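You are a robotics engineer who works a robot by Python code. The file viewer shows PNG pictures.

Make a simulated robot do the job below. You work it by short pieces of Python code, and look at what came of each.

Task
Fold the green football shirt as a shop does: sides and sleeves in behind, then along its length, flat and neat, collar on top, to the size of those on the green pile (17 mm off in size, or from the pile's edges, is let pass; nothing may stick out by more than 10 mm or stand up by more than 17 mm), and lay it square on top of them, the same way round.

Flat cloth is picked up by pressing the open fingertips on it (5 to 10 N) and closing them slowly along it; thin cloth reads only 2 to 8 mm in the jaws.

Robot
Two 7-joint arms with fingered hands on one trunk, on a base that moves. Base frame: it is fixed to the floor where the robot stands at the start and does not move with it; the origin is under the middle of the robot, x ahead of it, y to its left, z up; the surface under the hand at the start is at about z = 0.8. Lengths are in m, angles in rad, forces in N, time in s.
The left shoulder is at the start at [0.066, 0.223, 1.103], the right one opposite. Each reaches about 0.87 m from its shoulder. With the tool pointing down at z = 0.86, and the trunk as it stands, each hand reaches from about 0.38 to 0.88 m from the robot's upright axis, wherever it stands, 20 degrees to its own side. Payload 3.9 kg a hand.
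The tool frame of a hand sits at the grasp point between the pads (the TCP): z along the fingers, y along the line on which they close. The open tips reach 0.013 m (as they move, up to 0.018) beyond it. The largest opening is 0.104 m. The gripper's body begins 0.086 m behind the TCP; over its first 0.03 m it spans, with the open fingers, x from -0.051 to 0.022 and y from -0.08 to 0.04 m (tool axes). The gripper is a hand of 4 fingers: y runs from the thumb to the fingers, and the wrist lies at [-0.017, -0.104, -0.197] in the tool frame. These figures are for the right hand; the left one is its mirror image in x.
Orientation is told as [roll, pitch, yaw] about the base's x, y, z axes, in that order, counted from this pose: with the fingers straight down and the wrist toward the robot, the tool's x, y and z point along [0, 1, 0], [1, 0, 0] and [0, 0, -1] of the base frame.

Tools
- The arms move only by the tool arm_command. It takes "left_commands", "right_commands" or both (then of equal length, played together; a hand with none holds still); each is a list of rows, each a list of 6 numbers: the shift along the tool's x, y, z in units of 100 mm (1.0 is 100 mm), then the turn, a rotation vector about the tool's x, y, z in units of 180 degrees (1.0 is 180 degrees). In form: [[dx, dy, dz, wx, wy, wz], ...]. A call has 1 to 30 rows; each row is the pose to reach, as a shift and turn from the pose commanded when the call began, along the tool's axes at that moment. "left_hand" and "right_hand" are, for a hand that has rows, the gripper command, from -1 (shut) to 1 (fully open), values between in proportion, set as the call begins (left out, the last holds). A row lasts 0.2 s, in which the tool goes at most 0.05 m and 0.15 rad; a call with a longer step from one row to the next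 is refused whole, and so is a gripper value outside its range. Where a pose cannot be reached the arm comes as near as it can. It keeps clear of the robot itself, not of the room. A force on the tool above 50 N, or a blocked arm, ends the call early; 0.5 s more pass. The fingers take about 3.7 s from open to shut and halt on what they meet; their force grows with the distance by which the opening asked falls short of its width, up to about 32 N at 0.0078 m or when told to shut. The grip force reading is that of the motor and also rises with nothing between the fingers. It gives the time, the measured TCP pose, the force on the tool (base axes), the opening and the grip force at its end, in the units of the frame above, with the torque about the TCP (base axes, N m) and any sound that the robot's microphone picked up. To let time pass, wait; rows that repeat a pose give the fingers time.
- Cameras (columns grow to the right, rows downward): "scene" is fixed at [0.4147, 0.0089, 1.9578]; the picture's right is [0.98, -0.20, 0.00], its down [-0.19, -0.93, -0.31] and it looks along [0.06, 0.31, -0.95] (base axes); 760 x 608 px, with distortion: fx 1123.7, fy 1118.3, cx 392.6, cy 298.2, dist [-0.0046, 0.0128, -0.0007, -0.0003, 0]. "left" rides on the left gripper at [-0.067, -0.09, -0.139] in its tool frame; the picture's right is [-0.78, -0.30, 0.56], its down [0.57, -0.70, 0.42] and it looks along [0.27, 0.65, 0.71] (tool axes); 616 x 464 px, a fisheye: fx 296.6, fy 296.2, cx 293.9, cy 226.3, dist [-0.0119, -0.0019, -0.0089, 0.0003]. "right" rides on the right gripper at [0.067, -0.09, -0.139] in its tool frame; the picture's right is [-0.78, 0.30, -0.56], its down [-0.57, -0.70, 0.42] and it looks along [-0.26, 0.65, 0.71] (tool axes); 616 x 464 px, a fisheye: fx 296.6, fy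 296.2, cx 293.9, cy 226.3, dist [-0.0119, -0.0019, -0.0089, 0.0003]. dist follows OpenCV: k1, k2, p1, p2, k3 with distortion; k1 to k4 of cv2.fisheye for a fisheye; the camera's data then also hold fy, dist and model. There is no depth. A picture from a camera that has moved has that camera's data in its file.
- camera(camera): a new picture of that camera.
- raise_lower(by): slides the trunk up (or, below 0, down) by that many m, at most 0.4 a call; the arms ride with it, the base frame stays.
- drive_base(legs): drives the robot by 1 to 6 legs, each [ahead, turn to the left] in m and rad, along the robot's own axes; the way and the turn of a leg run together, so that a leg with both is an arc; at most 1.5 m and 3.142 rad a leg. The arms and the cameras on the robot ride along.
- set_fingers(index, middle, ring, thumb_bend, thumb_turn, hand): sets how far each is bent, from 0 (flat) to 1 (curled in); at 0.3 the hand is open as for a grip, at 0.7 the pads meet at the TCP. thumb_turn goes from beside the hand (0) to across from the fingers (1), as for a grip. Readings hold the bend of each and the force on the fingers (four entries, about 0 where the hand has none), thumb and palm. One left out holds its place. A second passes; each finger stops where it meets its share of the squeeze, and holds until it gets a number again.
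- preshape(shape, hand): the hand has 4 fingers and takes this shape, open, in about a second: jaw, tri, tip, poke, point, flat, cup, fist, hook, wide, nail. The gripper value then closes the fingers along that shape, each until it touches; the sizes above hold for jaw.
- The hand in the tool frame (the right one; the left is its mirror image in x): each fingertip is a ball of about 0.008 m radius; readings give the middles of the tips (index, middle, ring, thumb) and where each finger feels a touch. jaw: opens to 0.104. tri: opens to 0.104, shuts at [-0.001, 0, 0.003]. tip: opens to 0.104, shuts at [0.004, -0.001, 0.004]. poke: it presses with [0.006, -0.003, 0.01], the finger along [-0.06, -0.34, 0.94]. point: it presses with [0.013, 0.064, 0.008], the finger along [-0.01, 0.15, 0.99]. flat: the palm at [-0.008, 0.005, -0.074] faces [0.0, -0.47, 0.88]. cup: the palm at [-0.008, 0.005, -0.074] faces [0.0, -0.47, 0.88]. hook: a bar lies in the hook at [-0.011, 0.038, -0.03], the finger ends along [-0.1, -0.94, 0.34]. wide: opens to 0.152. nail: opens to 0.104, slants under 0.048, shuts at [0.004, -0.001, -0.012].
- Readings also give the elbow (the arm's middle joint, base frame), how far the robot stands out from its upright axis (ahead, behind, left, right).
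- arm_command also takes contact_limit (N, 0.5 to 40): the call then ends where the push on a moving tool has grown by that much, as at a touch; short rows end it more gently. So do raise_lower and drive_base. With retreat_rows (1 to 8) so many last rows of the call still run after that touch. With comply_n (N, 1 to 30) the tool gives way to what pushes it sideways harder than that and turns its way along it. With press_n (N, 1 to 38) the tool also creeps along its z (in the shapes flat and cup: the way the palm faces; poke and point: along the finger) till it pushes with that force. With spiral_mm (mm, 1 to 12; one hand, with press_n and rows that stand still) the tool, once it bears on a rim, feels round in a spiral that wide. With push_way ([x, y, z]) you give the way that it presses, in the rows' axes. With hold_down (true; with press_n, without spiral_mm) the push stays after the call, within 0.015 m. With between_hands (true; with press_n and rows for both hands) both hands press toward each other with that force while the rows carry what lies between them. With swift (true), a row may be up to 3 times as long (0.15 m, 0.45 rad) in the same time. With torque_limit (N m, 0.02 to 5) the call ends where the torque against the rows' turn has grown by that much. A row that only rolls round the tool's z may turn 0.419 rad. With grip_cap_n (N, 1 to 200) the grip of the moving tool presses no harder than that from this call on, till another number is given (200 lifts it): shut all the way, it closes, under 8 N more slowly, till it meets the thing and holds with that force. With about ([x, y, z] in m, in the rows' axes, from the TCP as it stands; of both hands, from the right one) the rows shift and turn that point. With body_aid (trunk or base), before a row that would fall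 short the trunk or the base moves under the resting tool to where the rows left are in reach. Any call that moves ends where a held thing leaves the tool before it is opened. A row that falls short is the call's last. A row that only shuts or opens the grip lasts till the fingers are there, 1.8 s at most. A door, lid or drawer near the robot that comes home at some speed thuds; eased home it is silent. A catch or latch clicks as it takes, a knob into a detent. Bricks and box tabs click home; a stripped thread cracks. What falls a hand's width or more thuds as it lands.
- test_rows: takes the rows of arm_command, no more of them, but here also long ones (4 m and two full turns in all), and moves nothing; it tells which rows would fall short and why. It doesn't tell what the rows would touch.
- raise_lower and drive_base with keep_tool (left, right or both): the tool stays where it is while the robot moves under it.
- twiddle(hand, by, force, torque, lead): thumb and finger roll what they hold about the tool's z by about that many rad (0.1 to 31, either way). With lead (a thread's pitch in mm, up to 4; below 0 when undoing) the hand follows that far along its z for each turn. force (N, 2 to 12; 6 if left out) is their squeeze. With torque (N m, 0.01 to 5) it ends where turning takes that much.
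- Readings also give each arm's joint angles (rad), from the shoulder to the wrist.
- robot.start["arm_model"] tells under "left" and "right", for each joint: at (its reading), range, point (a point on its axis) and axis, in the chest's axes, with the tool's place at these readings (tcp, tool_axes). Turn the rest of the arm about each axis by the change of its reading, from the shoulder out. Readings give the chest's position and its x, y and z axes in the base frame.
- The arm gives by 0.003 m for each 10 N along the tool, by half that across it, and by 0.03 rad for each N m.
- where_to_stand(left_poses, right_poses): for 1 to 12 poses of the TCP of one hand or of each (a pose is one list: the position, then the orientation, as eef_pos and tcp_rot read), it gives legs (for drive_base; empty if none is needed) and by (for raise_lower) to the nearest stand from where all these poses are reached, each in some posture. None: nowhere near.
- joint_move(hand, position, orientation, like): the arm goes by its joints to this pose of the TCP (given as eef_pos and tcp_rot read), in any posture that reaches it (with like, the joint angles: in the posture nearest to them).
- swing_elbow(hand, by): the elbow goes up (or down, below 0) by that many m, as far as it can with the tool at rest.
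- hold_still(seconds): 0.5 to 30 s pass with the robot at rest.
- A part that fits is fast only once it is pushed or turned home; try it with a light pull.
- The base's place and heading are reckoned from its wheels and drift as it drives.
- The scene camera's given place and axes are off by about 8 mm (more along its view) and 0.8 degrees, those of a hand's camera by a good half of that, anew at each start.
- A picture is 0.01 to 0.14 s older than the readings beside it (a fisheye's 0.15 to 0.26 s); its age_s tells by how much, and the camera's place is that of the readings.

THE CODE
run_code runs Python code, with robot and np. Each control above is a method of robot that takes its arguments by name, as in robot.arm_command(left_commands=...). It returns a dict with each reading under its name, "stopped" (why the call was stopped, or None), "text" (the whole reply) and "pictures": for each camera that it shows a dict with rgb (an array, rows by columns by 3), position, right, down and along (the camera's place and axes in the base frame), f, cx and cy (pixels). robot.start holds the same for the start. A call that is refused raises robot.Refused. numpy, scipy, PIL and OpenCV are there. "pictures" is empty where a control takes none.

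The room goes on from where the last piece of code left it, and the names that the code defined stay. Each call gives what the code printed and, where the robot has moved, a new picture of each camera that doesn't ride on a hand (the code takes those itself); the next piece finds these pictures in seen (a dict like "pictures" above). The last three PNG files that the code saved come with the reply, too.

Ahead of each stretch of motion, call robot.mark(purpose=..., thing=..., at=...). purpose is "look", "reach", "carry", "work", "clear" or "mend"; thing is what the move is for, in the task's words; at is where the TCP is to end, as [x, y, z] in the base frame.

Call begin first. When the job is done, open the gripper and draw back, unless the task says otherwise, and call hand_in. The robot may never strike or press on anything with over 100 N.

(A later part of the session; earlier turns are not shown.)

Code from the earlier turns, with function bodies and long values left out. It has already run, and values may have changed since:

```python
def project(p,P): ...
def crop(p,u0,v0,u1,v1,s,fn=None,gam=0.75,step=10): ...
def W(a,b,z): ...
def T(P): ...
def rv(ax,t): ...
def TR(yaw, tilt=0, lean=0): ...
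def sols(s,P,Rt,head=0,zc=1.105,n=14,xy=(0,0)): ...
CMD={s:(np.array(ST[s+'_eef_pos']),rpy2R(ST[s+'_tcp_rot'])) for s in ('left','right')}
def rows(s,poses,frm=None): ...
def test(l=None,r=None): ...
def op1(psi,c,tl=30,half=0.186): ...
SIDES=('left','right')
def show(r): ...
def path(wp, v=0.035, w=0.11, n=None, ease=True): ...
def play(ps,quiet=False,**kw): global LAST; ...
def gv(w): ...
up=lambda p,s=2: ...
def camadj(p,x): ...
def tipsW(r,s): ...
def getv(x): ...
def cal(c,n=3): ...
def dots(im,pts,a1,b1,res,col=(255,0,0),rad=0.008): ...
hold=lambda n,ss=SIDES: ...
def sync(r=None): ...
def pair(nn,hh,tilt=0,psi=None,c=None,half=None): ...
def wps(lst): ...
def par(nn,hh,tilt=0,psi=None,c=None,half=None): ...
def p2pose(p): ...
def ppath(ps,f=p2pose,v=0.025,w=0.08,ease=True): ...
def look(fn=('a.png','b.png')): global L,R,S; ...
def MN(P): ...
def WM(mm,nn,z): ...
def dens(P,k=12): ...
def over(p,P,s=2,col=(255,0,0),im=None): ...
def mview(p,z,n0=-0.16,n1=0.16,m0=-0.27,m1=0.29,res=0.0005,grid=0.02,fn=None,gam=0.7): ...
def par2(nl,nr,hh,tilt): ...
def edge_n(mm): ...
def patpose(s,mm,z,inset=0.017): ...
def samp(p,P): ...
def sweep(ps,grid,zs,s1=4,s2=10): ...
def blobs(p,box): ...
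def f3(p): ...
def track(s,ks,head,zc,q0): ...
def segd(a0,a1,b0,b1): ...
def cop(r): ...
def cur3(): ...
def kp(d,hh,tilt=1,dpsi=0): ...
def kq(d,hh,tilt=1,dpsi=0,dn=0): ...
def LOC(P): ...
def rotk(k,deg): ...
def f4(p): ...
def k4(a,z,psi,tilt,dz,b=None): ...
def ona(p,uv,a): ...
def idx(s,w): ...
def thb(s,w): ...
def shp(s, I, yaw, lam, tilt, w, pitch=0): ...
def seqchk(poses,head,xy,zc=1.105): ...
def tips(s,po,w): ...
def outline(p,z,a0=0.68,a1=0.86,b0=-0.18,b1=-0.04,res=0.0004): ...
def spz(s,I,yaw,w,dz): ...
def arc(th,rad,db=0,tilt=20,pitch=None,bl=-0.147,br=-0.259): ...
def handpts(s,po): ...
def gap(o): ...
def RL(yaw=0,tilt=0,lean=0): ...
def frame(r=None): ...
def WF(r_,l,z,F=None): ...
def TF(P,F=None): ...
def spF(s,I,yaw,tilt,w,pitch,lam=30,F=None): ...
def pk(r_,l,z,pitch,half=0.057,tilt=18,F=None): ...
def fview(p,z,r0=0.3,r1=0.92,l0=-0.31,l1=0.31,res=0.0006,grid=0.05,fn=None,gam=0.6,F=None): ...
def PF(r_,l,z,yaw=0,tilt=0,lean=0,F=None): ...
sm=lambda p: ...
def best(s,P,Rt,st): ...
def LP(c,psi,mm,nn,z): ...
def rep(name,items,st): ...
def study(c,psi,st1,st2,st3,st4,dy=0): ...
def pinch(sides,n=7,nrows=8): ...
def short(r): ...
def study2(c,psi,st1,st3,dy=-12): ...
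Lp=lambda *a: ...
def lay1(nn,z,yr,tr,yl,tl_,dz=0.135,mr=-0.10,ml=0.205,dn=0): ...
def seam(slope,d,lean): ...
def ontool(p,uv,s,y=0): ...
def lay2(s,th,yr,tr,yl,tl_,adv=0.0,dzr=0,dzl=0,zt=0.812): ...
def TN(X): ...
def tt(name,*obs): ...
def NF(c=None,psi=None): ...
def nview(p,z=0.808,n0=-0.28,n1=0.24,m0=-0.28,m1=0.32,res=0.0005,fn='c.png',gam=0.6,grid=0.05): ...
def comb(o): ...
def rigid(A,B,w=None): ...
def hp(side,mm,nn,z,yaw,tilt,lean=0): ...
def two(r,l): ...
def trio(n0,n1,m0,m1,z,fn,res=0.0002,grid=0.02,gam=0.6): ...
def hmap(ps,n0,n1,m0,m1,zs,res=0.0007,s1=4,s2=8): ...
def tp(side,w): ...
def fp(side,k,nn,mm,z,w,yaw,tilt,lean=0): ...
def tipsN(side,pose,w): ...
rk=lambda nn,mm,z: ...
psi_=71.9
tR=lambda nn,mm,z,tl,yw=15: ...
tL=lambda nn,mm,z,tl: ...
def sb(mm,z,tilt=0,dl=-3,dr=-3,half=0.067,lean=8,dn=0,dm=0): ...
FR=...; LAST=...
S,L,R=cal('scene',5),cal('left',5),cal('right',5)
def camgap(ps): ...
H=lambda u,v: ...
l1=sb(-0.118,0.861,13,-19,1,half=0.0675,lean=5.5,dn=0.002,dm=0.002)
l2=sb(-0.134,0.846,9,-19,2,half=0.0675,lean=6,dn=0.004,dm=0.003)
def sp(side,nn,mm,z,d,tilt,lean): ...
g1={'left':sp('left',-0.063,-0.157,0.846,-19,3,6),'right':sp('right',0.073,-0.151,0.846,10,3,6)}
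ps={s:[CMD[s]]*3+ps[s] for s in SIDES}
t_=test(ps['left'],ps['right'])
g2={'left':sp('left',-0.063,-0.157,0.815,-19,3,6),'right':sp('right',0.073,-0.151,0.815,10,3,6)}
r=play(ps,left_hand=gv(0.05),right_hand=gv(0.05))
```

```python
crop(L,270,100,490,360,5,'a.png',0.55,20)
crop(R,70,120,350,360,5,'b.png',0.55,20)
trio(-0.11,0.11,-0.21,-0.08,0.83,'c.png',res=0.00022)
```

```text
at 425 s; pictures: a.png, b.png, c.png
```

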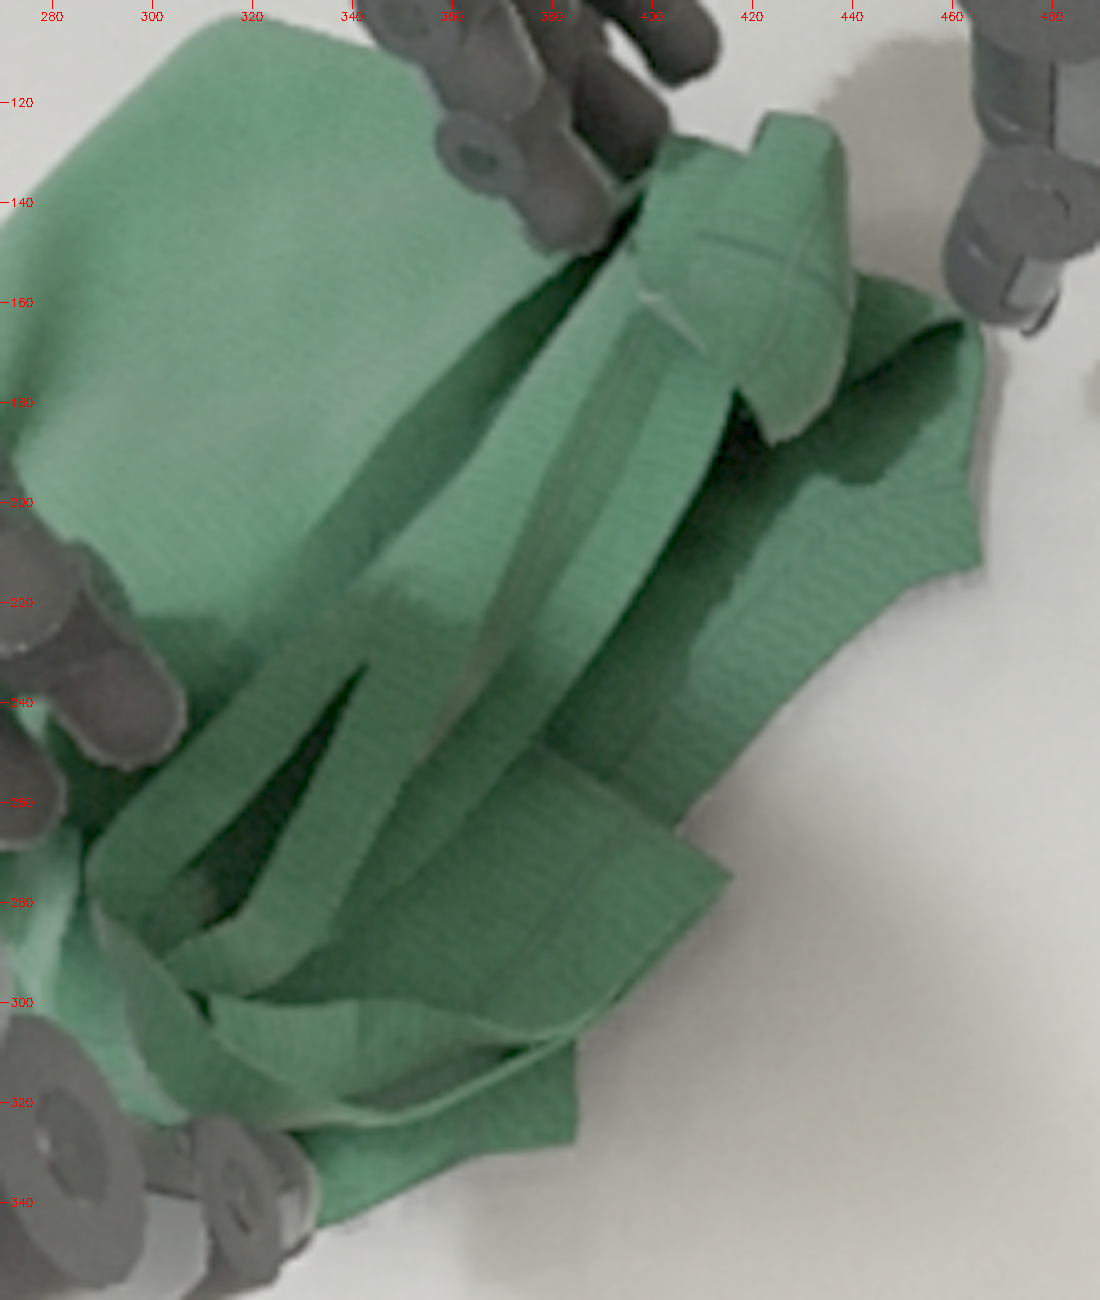

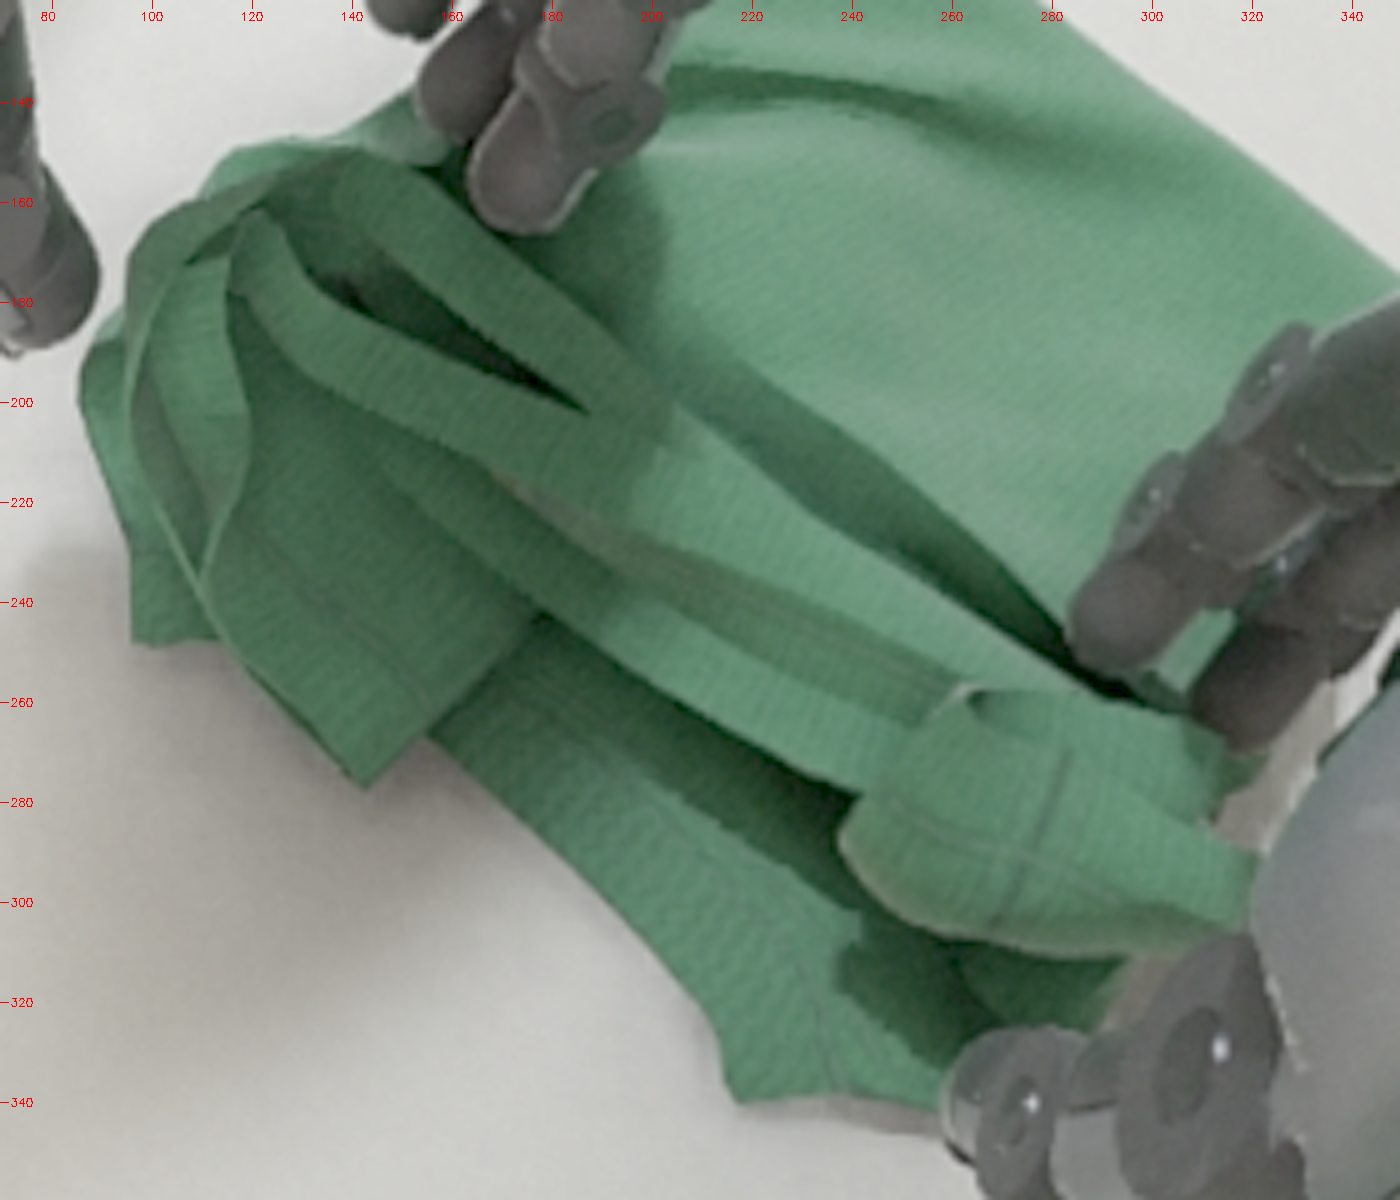

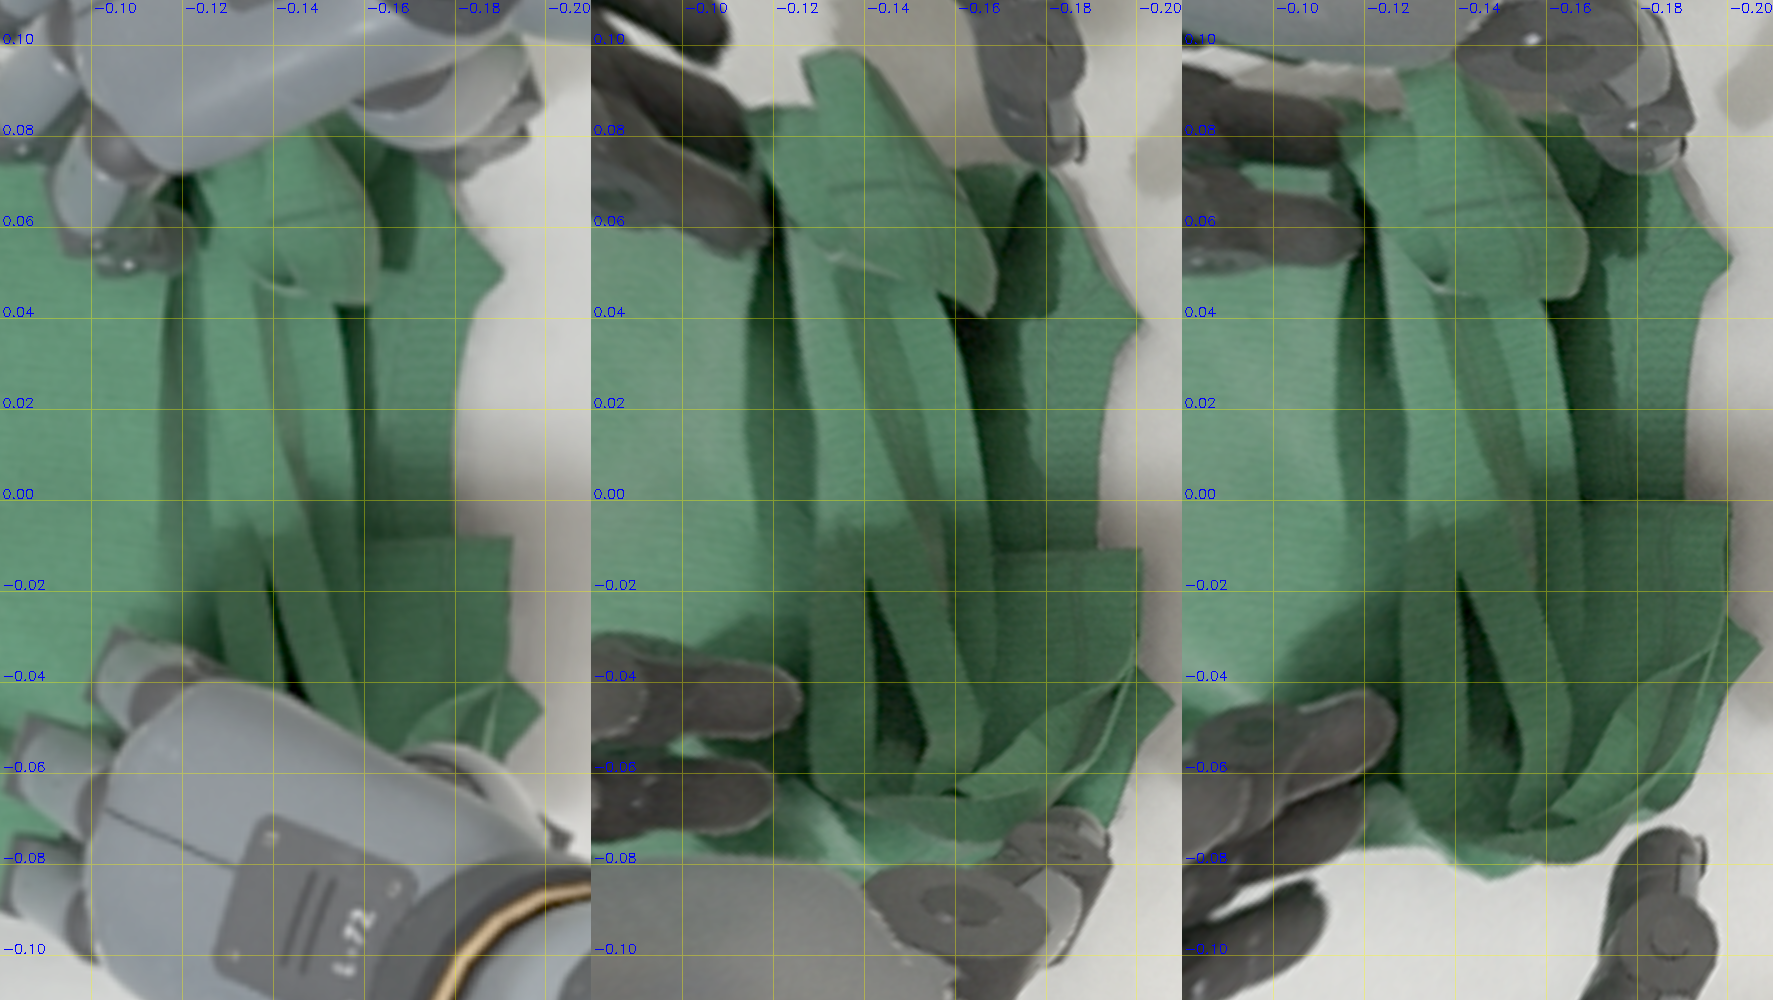

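```python
Ss=lambda nn,mm,z=0.83:project(S,Lp(mm,nn,z))
tt('near flap corner',(L,(416,274.5)),(R,(142.5,277)),(S,Ss(-0.009,-0.1925)))
tt('slit end',(L,(343,232)),(R,(188,202)),(S,Ss(-0.013,-0.138)))
tt('far flap corner',(L,(424,188)),(R,(237.5,288)),(S,Ss(0.043,-0.162)))
tt('far knot',(L,(398,158)),(R,(262,258)),(S,Ss(0.048,-0.137)))
tt('far tip',(L,(466,212.5)),(R,(217,340)),(S,Ss(0.05,-0.191)))
tt('near tip',(L,(385,328)),(R,(96.5,248)),(S,Ss(-0.046,-0.1995)))
tt('near twist',(L,(312,302)),(R,(121,162)))
zs=np.arange(0.80,0.865,0.001)
Z,C=hmap([L,R],-0.09,0.09,-0.19,0.03,zs,res=0.0006,s1=4,s2=7)
nn_=np.arange(0.09,-0.09,-0.0006); mm_=np.arange(0.03,-0.19,-0.0006)
print('mm    ',' '.join('%4d'%(m*1000) for m in np.arange(0.01,-0.185,-0.01)))
for n in np.arange(0.08,-0.085,-0.02):
    i=np.argmin(abs(nn_-n)); print('%6.3f'%n,' '.join(('%4d'%((Z[i,j]-0.8)*1000) if C[i,j]>0.5 else '   .') for j in [np.argmin(abs(mm_-m)) for m in np.arange(0.01,-0.185,-0.01)]))
for mm,d,tilt in [(-0.2,-19,0),(-0.22,-19,0),(-0.22,-30,0),(-0.22,-19,-8),(-0.22,-30,-8)]:
    g={'left':sp('left',-0.06,mm,0.836,d,tilt,6),'right':sp('right',0.068,mm,0.836,0,tilt,6)}
    q=path({s:[g[s]] for s in SIDES}); print(mm,d,tilt,test(q['left'],q['right'])[:130].split('\n')[0])
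```

```text
near flap corner [-0.006 -0.191  0.806] [0.0008 0.001  0.001 ]
slit end [-0.015 -0.138  0.828] [0.0014 0.0011 0.0024]
far flap corner [ 0.045 -0.161  0.821] [0.0003 0.0007 0.0009]
far knot [ 0.047 -0.139  0.837] [0.0019 0.0024 0.0014]
far tip [ 0.056 -0.189  0.797] [0.0008 0.0013 0.0015]
near tip [-0.044 -0.198  0.801] [0.0003 0.0009 0.0012]
near twist [-0.063 -0.164  0.84 ] [0.0039 0.0039]
mm       10    0  -10  -19  -30  -40  -49  -60  -70  -80  -90 -100 -110 -120 -130 -139 -150 -160 -169 -180
 0.080    .    .    .    .   26   27    .   26    .   58    .    .   37   31   31   32   35    .    .    .
 0.060    .    .    .    .    .    .    .    .    .    .    .    0    8   32   34   39   38   16    2   18
 0.040    .    .    .    .    .    .    .    .    .    .    .    0   31   20   32   42   56   21    8    6
 0.020    .    .    .   21    .    .    .    .    .    1   13   25   29   23   25    0    0    6   15    8
-0.000    .    .    .   28   30   39    .    .    .    0    7   18   29   22   29   28    8    6   31    7
-0.020    .    .    .    .    .   35   37   38   39   42   45    .   30    .   25   26   27   23   26   41
-0.040    .    .    .    .    .    .    .    .    .    .    .    .   11    8   21   26   24   20   20   18
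-0.060    .    .    .    .    .    .    .   44   40   42    .    .    .    .   31   34    .   40   34   29
-0.080    .    .   15    .    .    .    .    .    .    .    9    .    .   26    .   35    .    .    .    .
-0.2 -19 0 left hand would fall short: row 1, 2, 3 (row 1: the arm would meet the robot's body; short by 0.006 m and 0.0 rad; no clear postur
-0.22 -19 0 left hand would fall short: row 1, 2, 3 (row 1: the arm would meet the robot's body; short by 0.009 m and 0.0 rad; no clear postur
-0.22 -30 0 left hand would fall short: row 2, 3 (row 2: the arm would meet the robot's body; short by 0.026 m and 0.087 rad; no clear posture
-0.22 -19 -8 left hand would fall short: row 1, 2, 3 (row 1: the arm would meet the robot's body; short by 0.007 m and 0.017 rad; no clear post
-0.22 -30 -8 left hand would fall short: row 3, 4 (row 3: the arm would meet the robot's body; short by 0.006 m and 0.035 rad; the last pose is
at 430 s; pictures: scene
```

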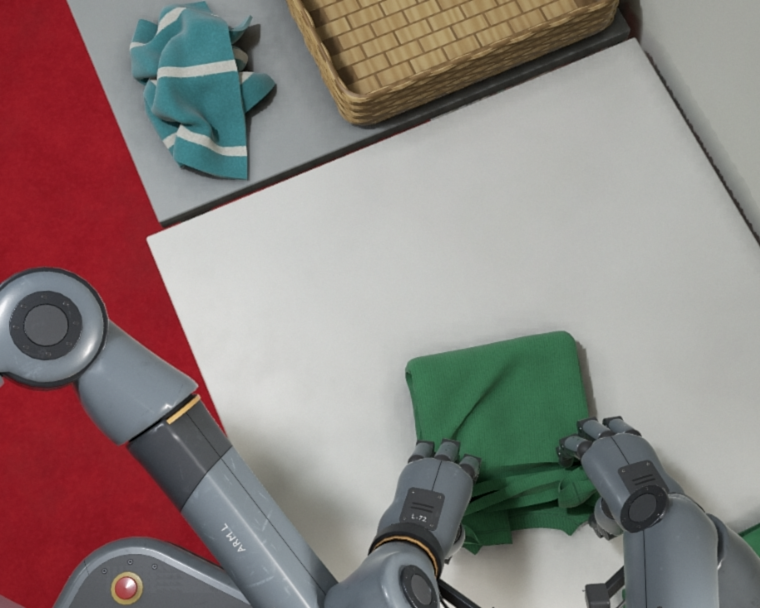

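```python
def emu(pose,dh,back=0.0):
    # the pose as the robot would see it after turning by dh (deg) and backing
    c=np.array([FR[0],FR[1],0]); Rz=rv([0,0,1],-np.radians(dh)); hd=np.array([np.cos(FR[2]),np.sin(FR[2]),0])
    return (c+Rz@(pose[0]-c)+back*hd,Rz@pose[1])
def tst(seq,dh=0,back=0,v=0.045,w=0.13):
    q=path({s:[emu(g[s],dh,back) for g in seq] for s in SIDES},v=v,w=w,ease=False)
    if len(q['left'])>30: q=path({s:[emu(g[s],dh,back) for g in seq] for s in SIDES},n=30,ease=False)
    t=test(q['left'],q['right']); return len(q['left']),[l[:170] for l in t.split('\n') if 'fingertips' not in l]
rk={'left':sp('left',-0.06,-0.225,0.832,-15,0,6),'right':sp('right',0.072,-0.22,0.832,0,0,6)}
pn={'left':sp('left',-0.063,-0.168,0.815,-12,2,6),'right':sp('right',0.073,-0.162,0.815,8,2,6)}
up_={'left':sp('left',-0.063,-0.03,1.06,-12,2,6),'right':sp('right',0.073,-0.024,1.06,8,2,6)}
for dh in [-10,-15,-20,-25,-30]:
    print(dh,tst([g1,rk,pn,up_],dh))
```

```text
-10 (12, ['every row is in reach'])
-15 (13, ['every row is in reach'])
-20 (14, ['every row is in reach'])
-25 (15, ['every row is in reach'])
-30 (17, ['every row is in reach'])
at 430 s; pictures: scene
```

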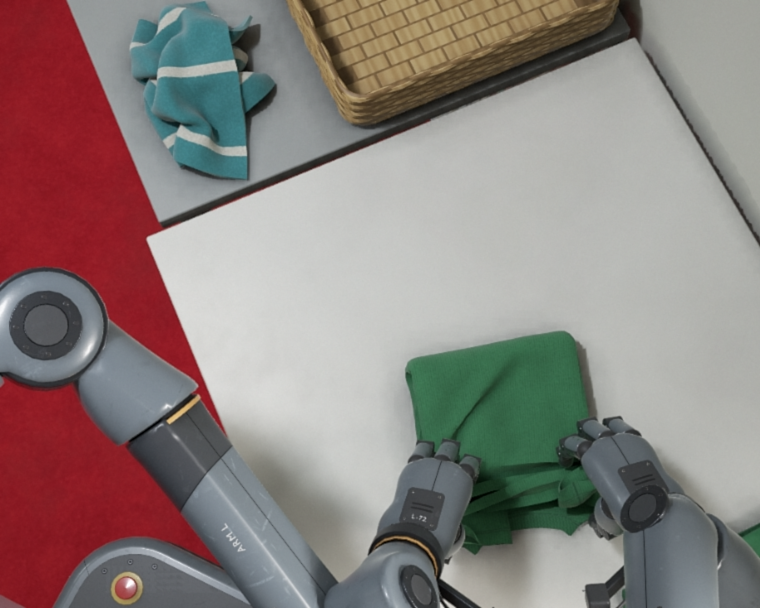

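```python
def pl(a,z,tilt=0,b=-0.198,half=0.068,dl=-10,dr=10,lean=6,yaw=0):
    u=np.array([np.sin(np.radians(yaw)),-np.cos(np.radians(yaw))])*half
    return {'left':(W(a-u[0],b-u[1],z),TR(yaw+dl,tilt,lean)),'right':(W(a+u[0],b+u[1],z),TR(yaw+dr,tilt,-lean))}
for dh in [-35,-40,-45,-50]:
    print(dh,tst([g1,rk,pn,up_],dh))
    print('   lay',tst([up_,pl(0.63,1.07,yaw=35,b=-0.05),pl(0.62,1.05),pl(0.72,0.96),pl(0.78,0.87),pl(0.83,0.86)],dh))
```

```text
-35 (18, ['every row is in reach'])
   lay (28, ['left hand would fall short: row 27, 28 (row 27: the arm is stretched; short by 0.027 m and 0.0 rad; no clear posture reaches the last pose from here; it does with the bas'])
-40 (19, ['every row is in reach'])
   lay (30, ['left hand would fall short: row 30 (row 30: the arm is stretched; short by 0.046 m and 0.0 rad; no clear posture reaches the last pose from here; it does with the base 0.'])
-45 (20, ['every row is in reach'])
   lay (30, ['left hand would fall short: row 7, 8, 9, 30 (row 7: joint 4, 6 at its end (1 is at the shoulder); short by 0.04 m and 0.07 rad; no clear posture reaches the last pose fro'])
-50 (21, ['right hand would fall short: row 21 (row 21: the arm is stretched; short by 0.025 m and 0.0 rad; no clear posture reaches the last pose from here; it does with the base 0'])
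   lay (30, ['left hand would fall short: row 5, 6, 7, 8, 9, 10, 11, 12, 13, 14, 15, 16, 17 (row 5: joint 4, 6 at its end (1 is at the shoulder); short by 0.019 m and 0.017 rad; anothe', 'right hand would fall short: row 30 (row 30: the arm is stretched; short by 0.021 m and 0.0 rad; no clear posture reaches the last pose from here; it does with the base 0'])
at 430 s; pictures: scene
```

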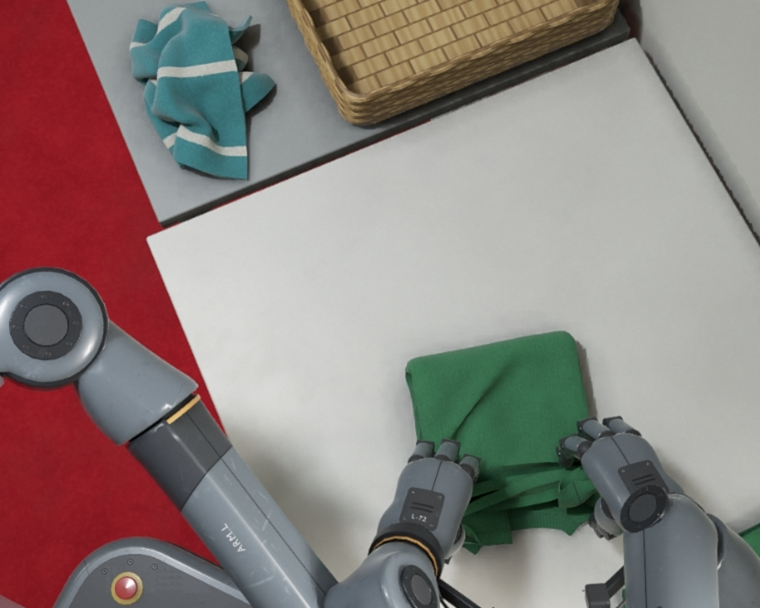

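```python
robot.mark(purpose='reach',thing='green football shirt',at=[float(x) for x in CMD['right'][0]])
r=robot.drive_base(legs=[[0,-np.radians(16)]],keep_tool='both'); LAST=r; FR=frame(r); sync(); show(r); print(FR,[TN(r[s+'_eef_pos']) for s in SIDES])
print(r['text'][:300])
look()
tt('near flap corner',(L,(416,274.5)),(R,(142.5,277)),(S,Ss(-0.009,-0.1925)))
trio(-0.11,0.11,-0.21,-0.08,0.83,'c.png',res=0.00022)
```

```text
t 433.1 stopped None
left [0.5033 0.0296 0.8457] rot [-6.2 -3.  65.5] F [0.1, -0.1, -0.1] w 0.0489 g 0.1 ff [0.0, 0.0, 0.1, 0.1, 0.1, 0.0]
right [ 0.6349 -0.0075  0.8472] rot [ 6.1 -3.1 94.3] F [0.0, 0.2, 0.2] w 0.0497 g 0.1 ff [0.0, 0.1, 0.1, 0.0, 0.0, 0.1]
(0.0305, 0.0052, 0.639) [array([-0.064, -0.157,  0.846]), array([ 0.073, -0.151,  0.847])]
t: 433.1
left_eef_pos: [0.4848, 0.1385, 0.8457]
left_tcp_rot: [-0.108, -0.053, 1.143]
left_contact_force: [0.1, -0.1, -0.1]
left_wrist_torque: [0.02, 0.0, 0.01]
left_gripper_width: 0.0489
left_grip_force: 0.1
left_shape: jaw
left_bend: [0.51, 0.5, 0.51, 0.53, 1.0]
left_finger forces: [0.0, 0.0, 0.1,
near flap corner [-0.006 -0.191  0.808] [0.0008 0.0008 0.0009]
at 434 s; pictures: scene, a.png, b.png, c.png
```

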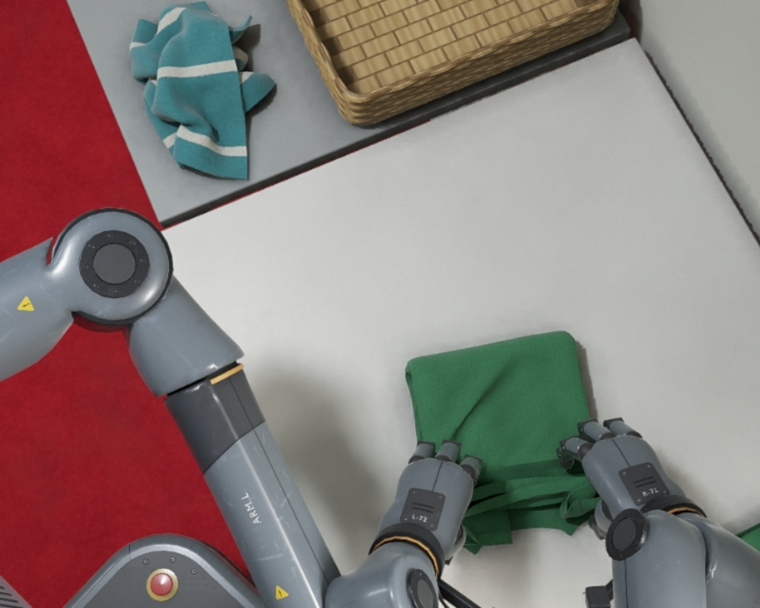

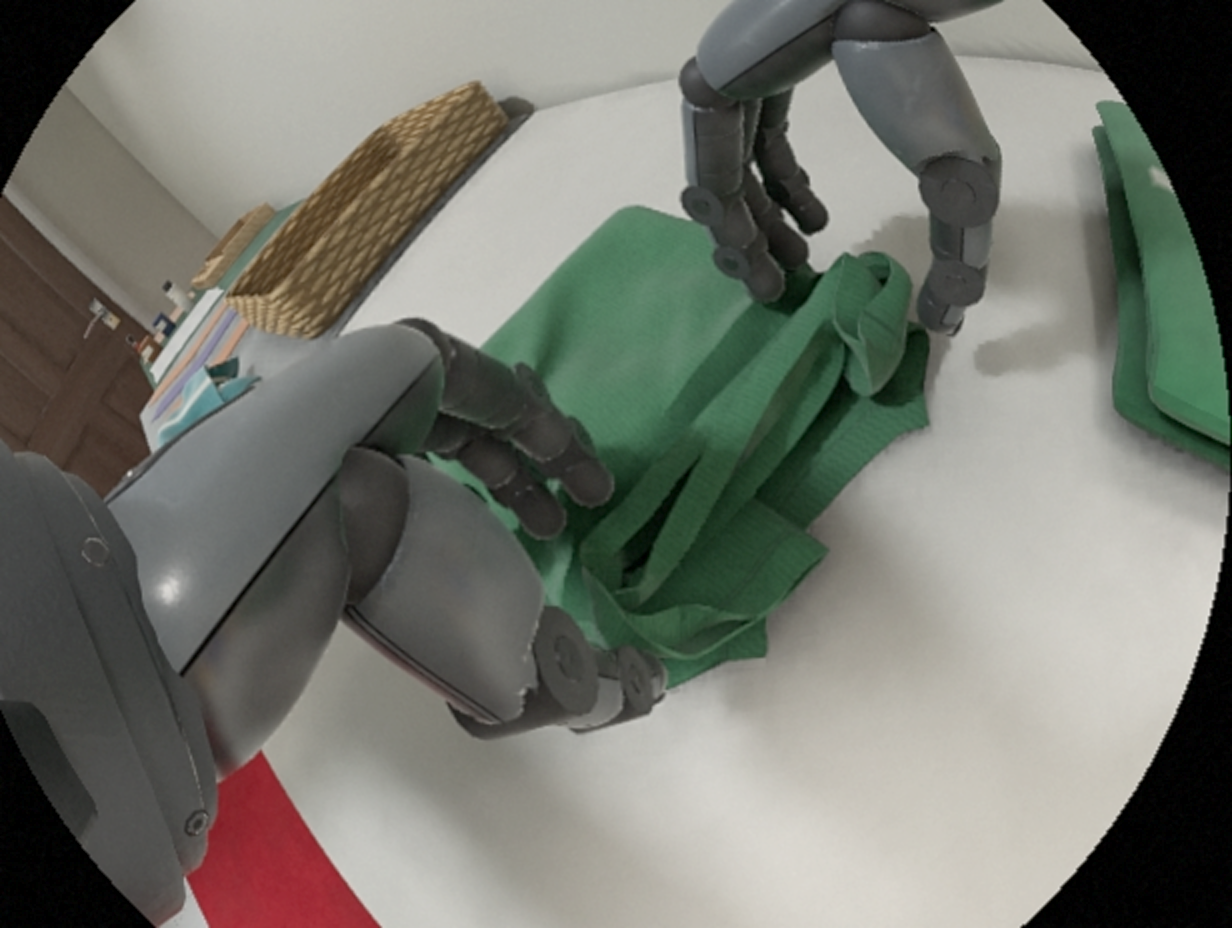

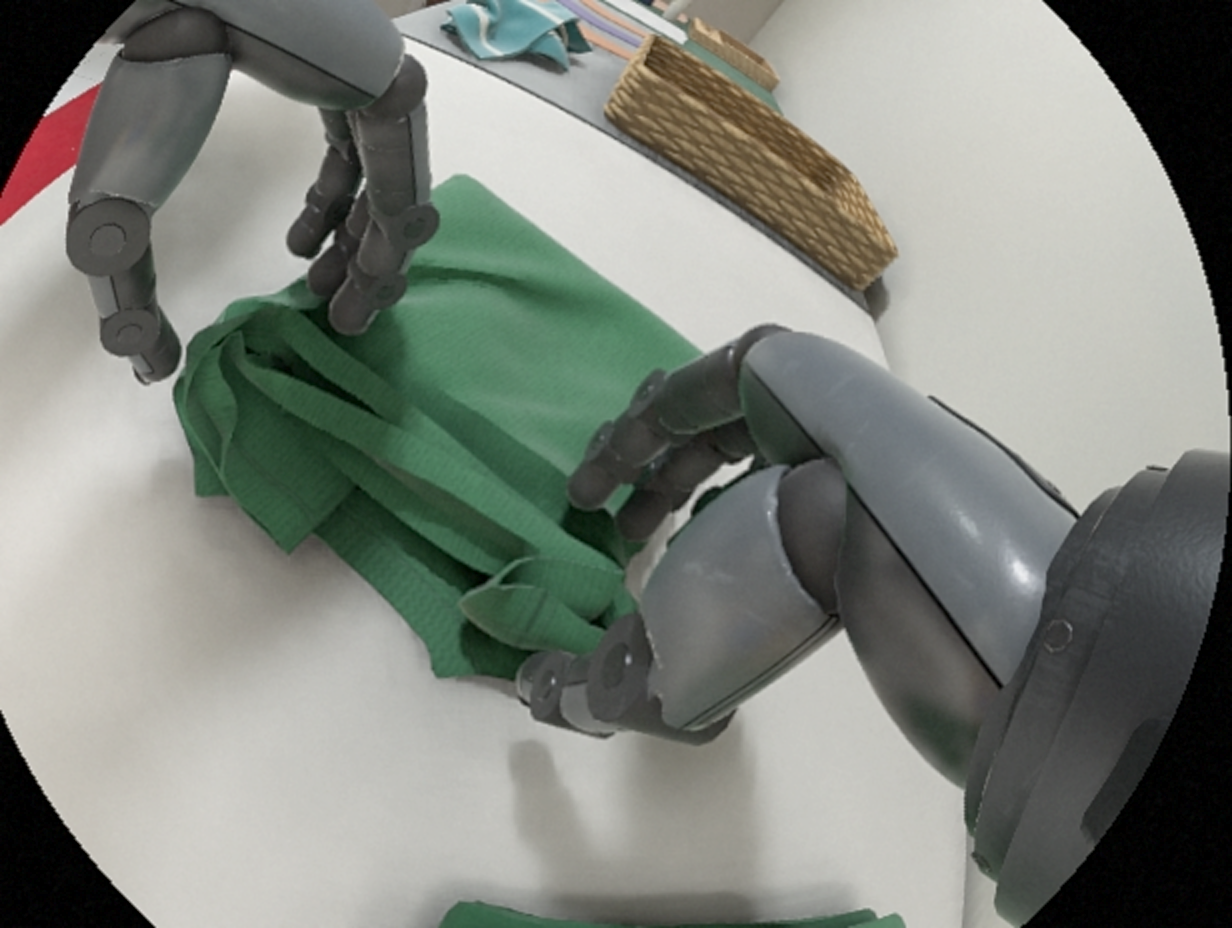

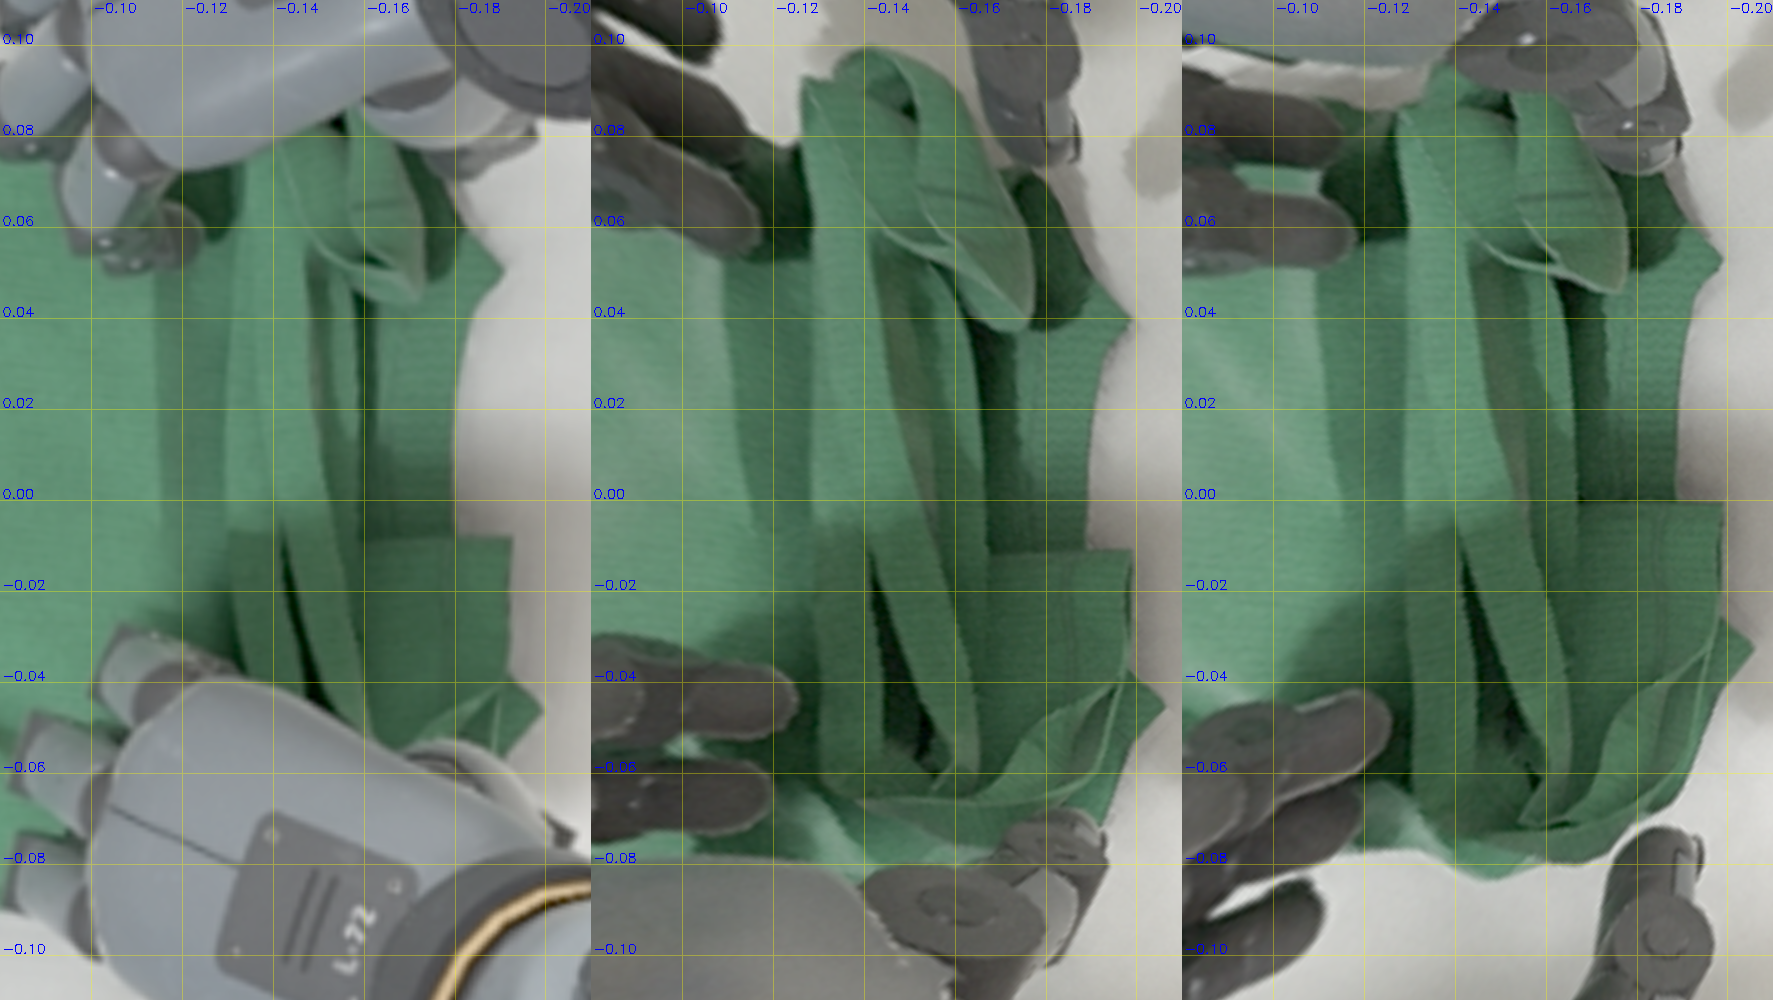

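```python
k1={'left':sp('left',-0.063,-0.163,0.838,-17,1,6),'right':sp('right',0.071,-0.158,0.839,6,1,6)}
k2={'left':sp('left',-0.062,-0.200,0.835,-13,0,6),'right':sp('right',0.069,-0.194,0.836,2,0,6)}
ps=path({s:[k1[s],k2[s]] for s in SIDES},v=0.008,w=0.05)
t_=test(ps['left'],ps['right']); print(len(ps['left']),t_[:40],min(camgap(ps)))
assert t_.startswith('every')
robot.mark(purpose='work',thing='green football shirt',at=[float(x) for x in k2['right'][0]])
r=play(ps); short(r)
look(); nview(S,0.82,-0.14,0.14,-0.26,0.1,0.0003,'c.png',grid=0.02)
```

```text
8 every row is in reach
left fingertips at 0.053
t 435.6 stopped None
left [ 0.4918 -0.0121  0.8352] rot [-6.1  0.1 71.3] F [0.1, 0.0, -0.1] w 0.0489 g 0.0 ff [0.0, 0.0, 0.0, 0.0, 0.0, 0.0]
right [ 0.6178 -0.0466  0.836 ] rot [ 6.2 -0.1 86.5] F [-0.2, 0.6, 0.1] w 0.0498 g 0.1 ff [0.1, 0.1, 0.0, 0.0, 0.0, 0.1]
[] None
at 436 s; pictures: scene, a.png, b.png, c.png
```

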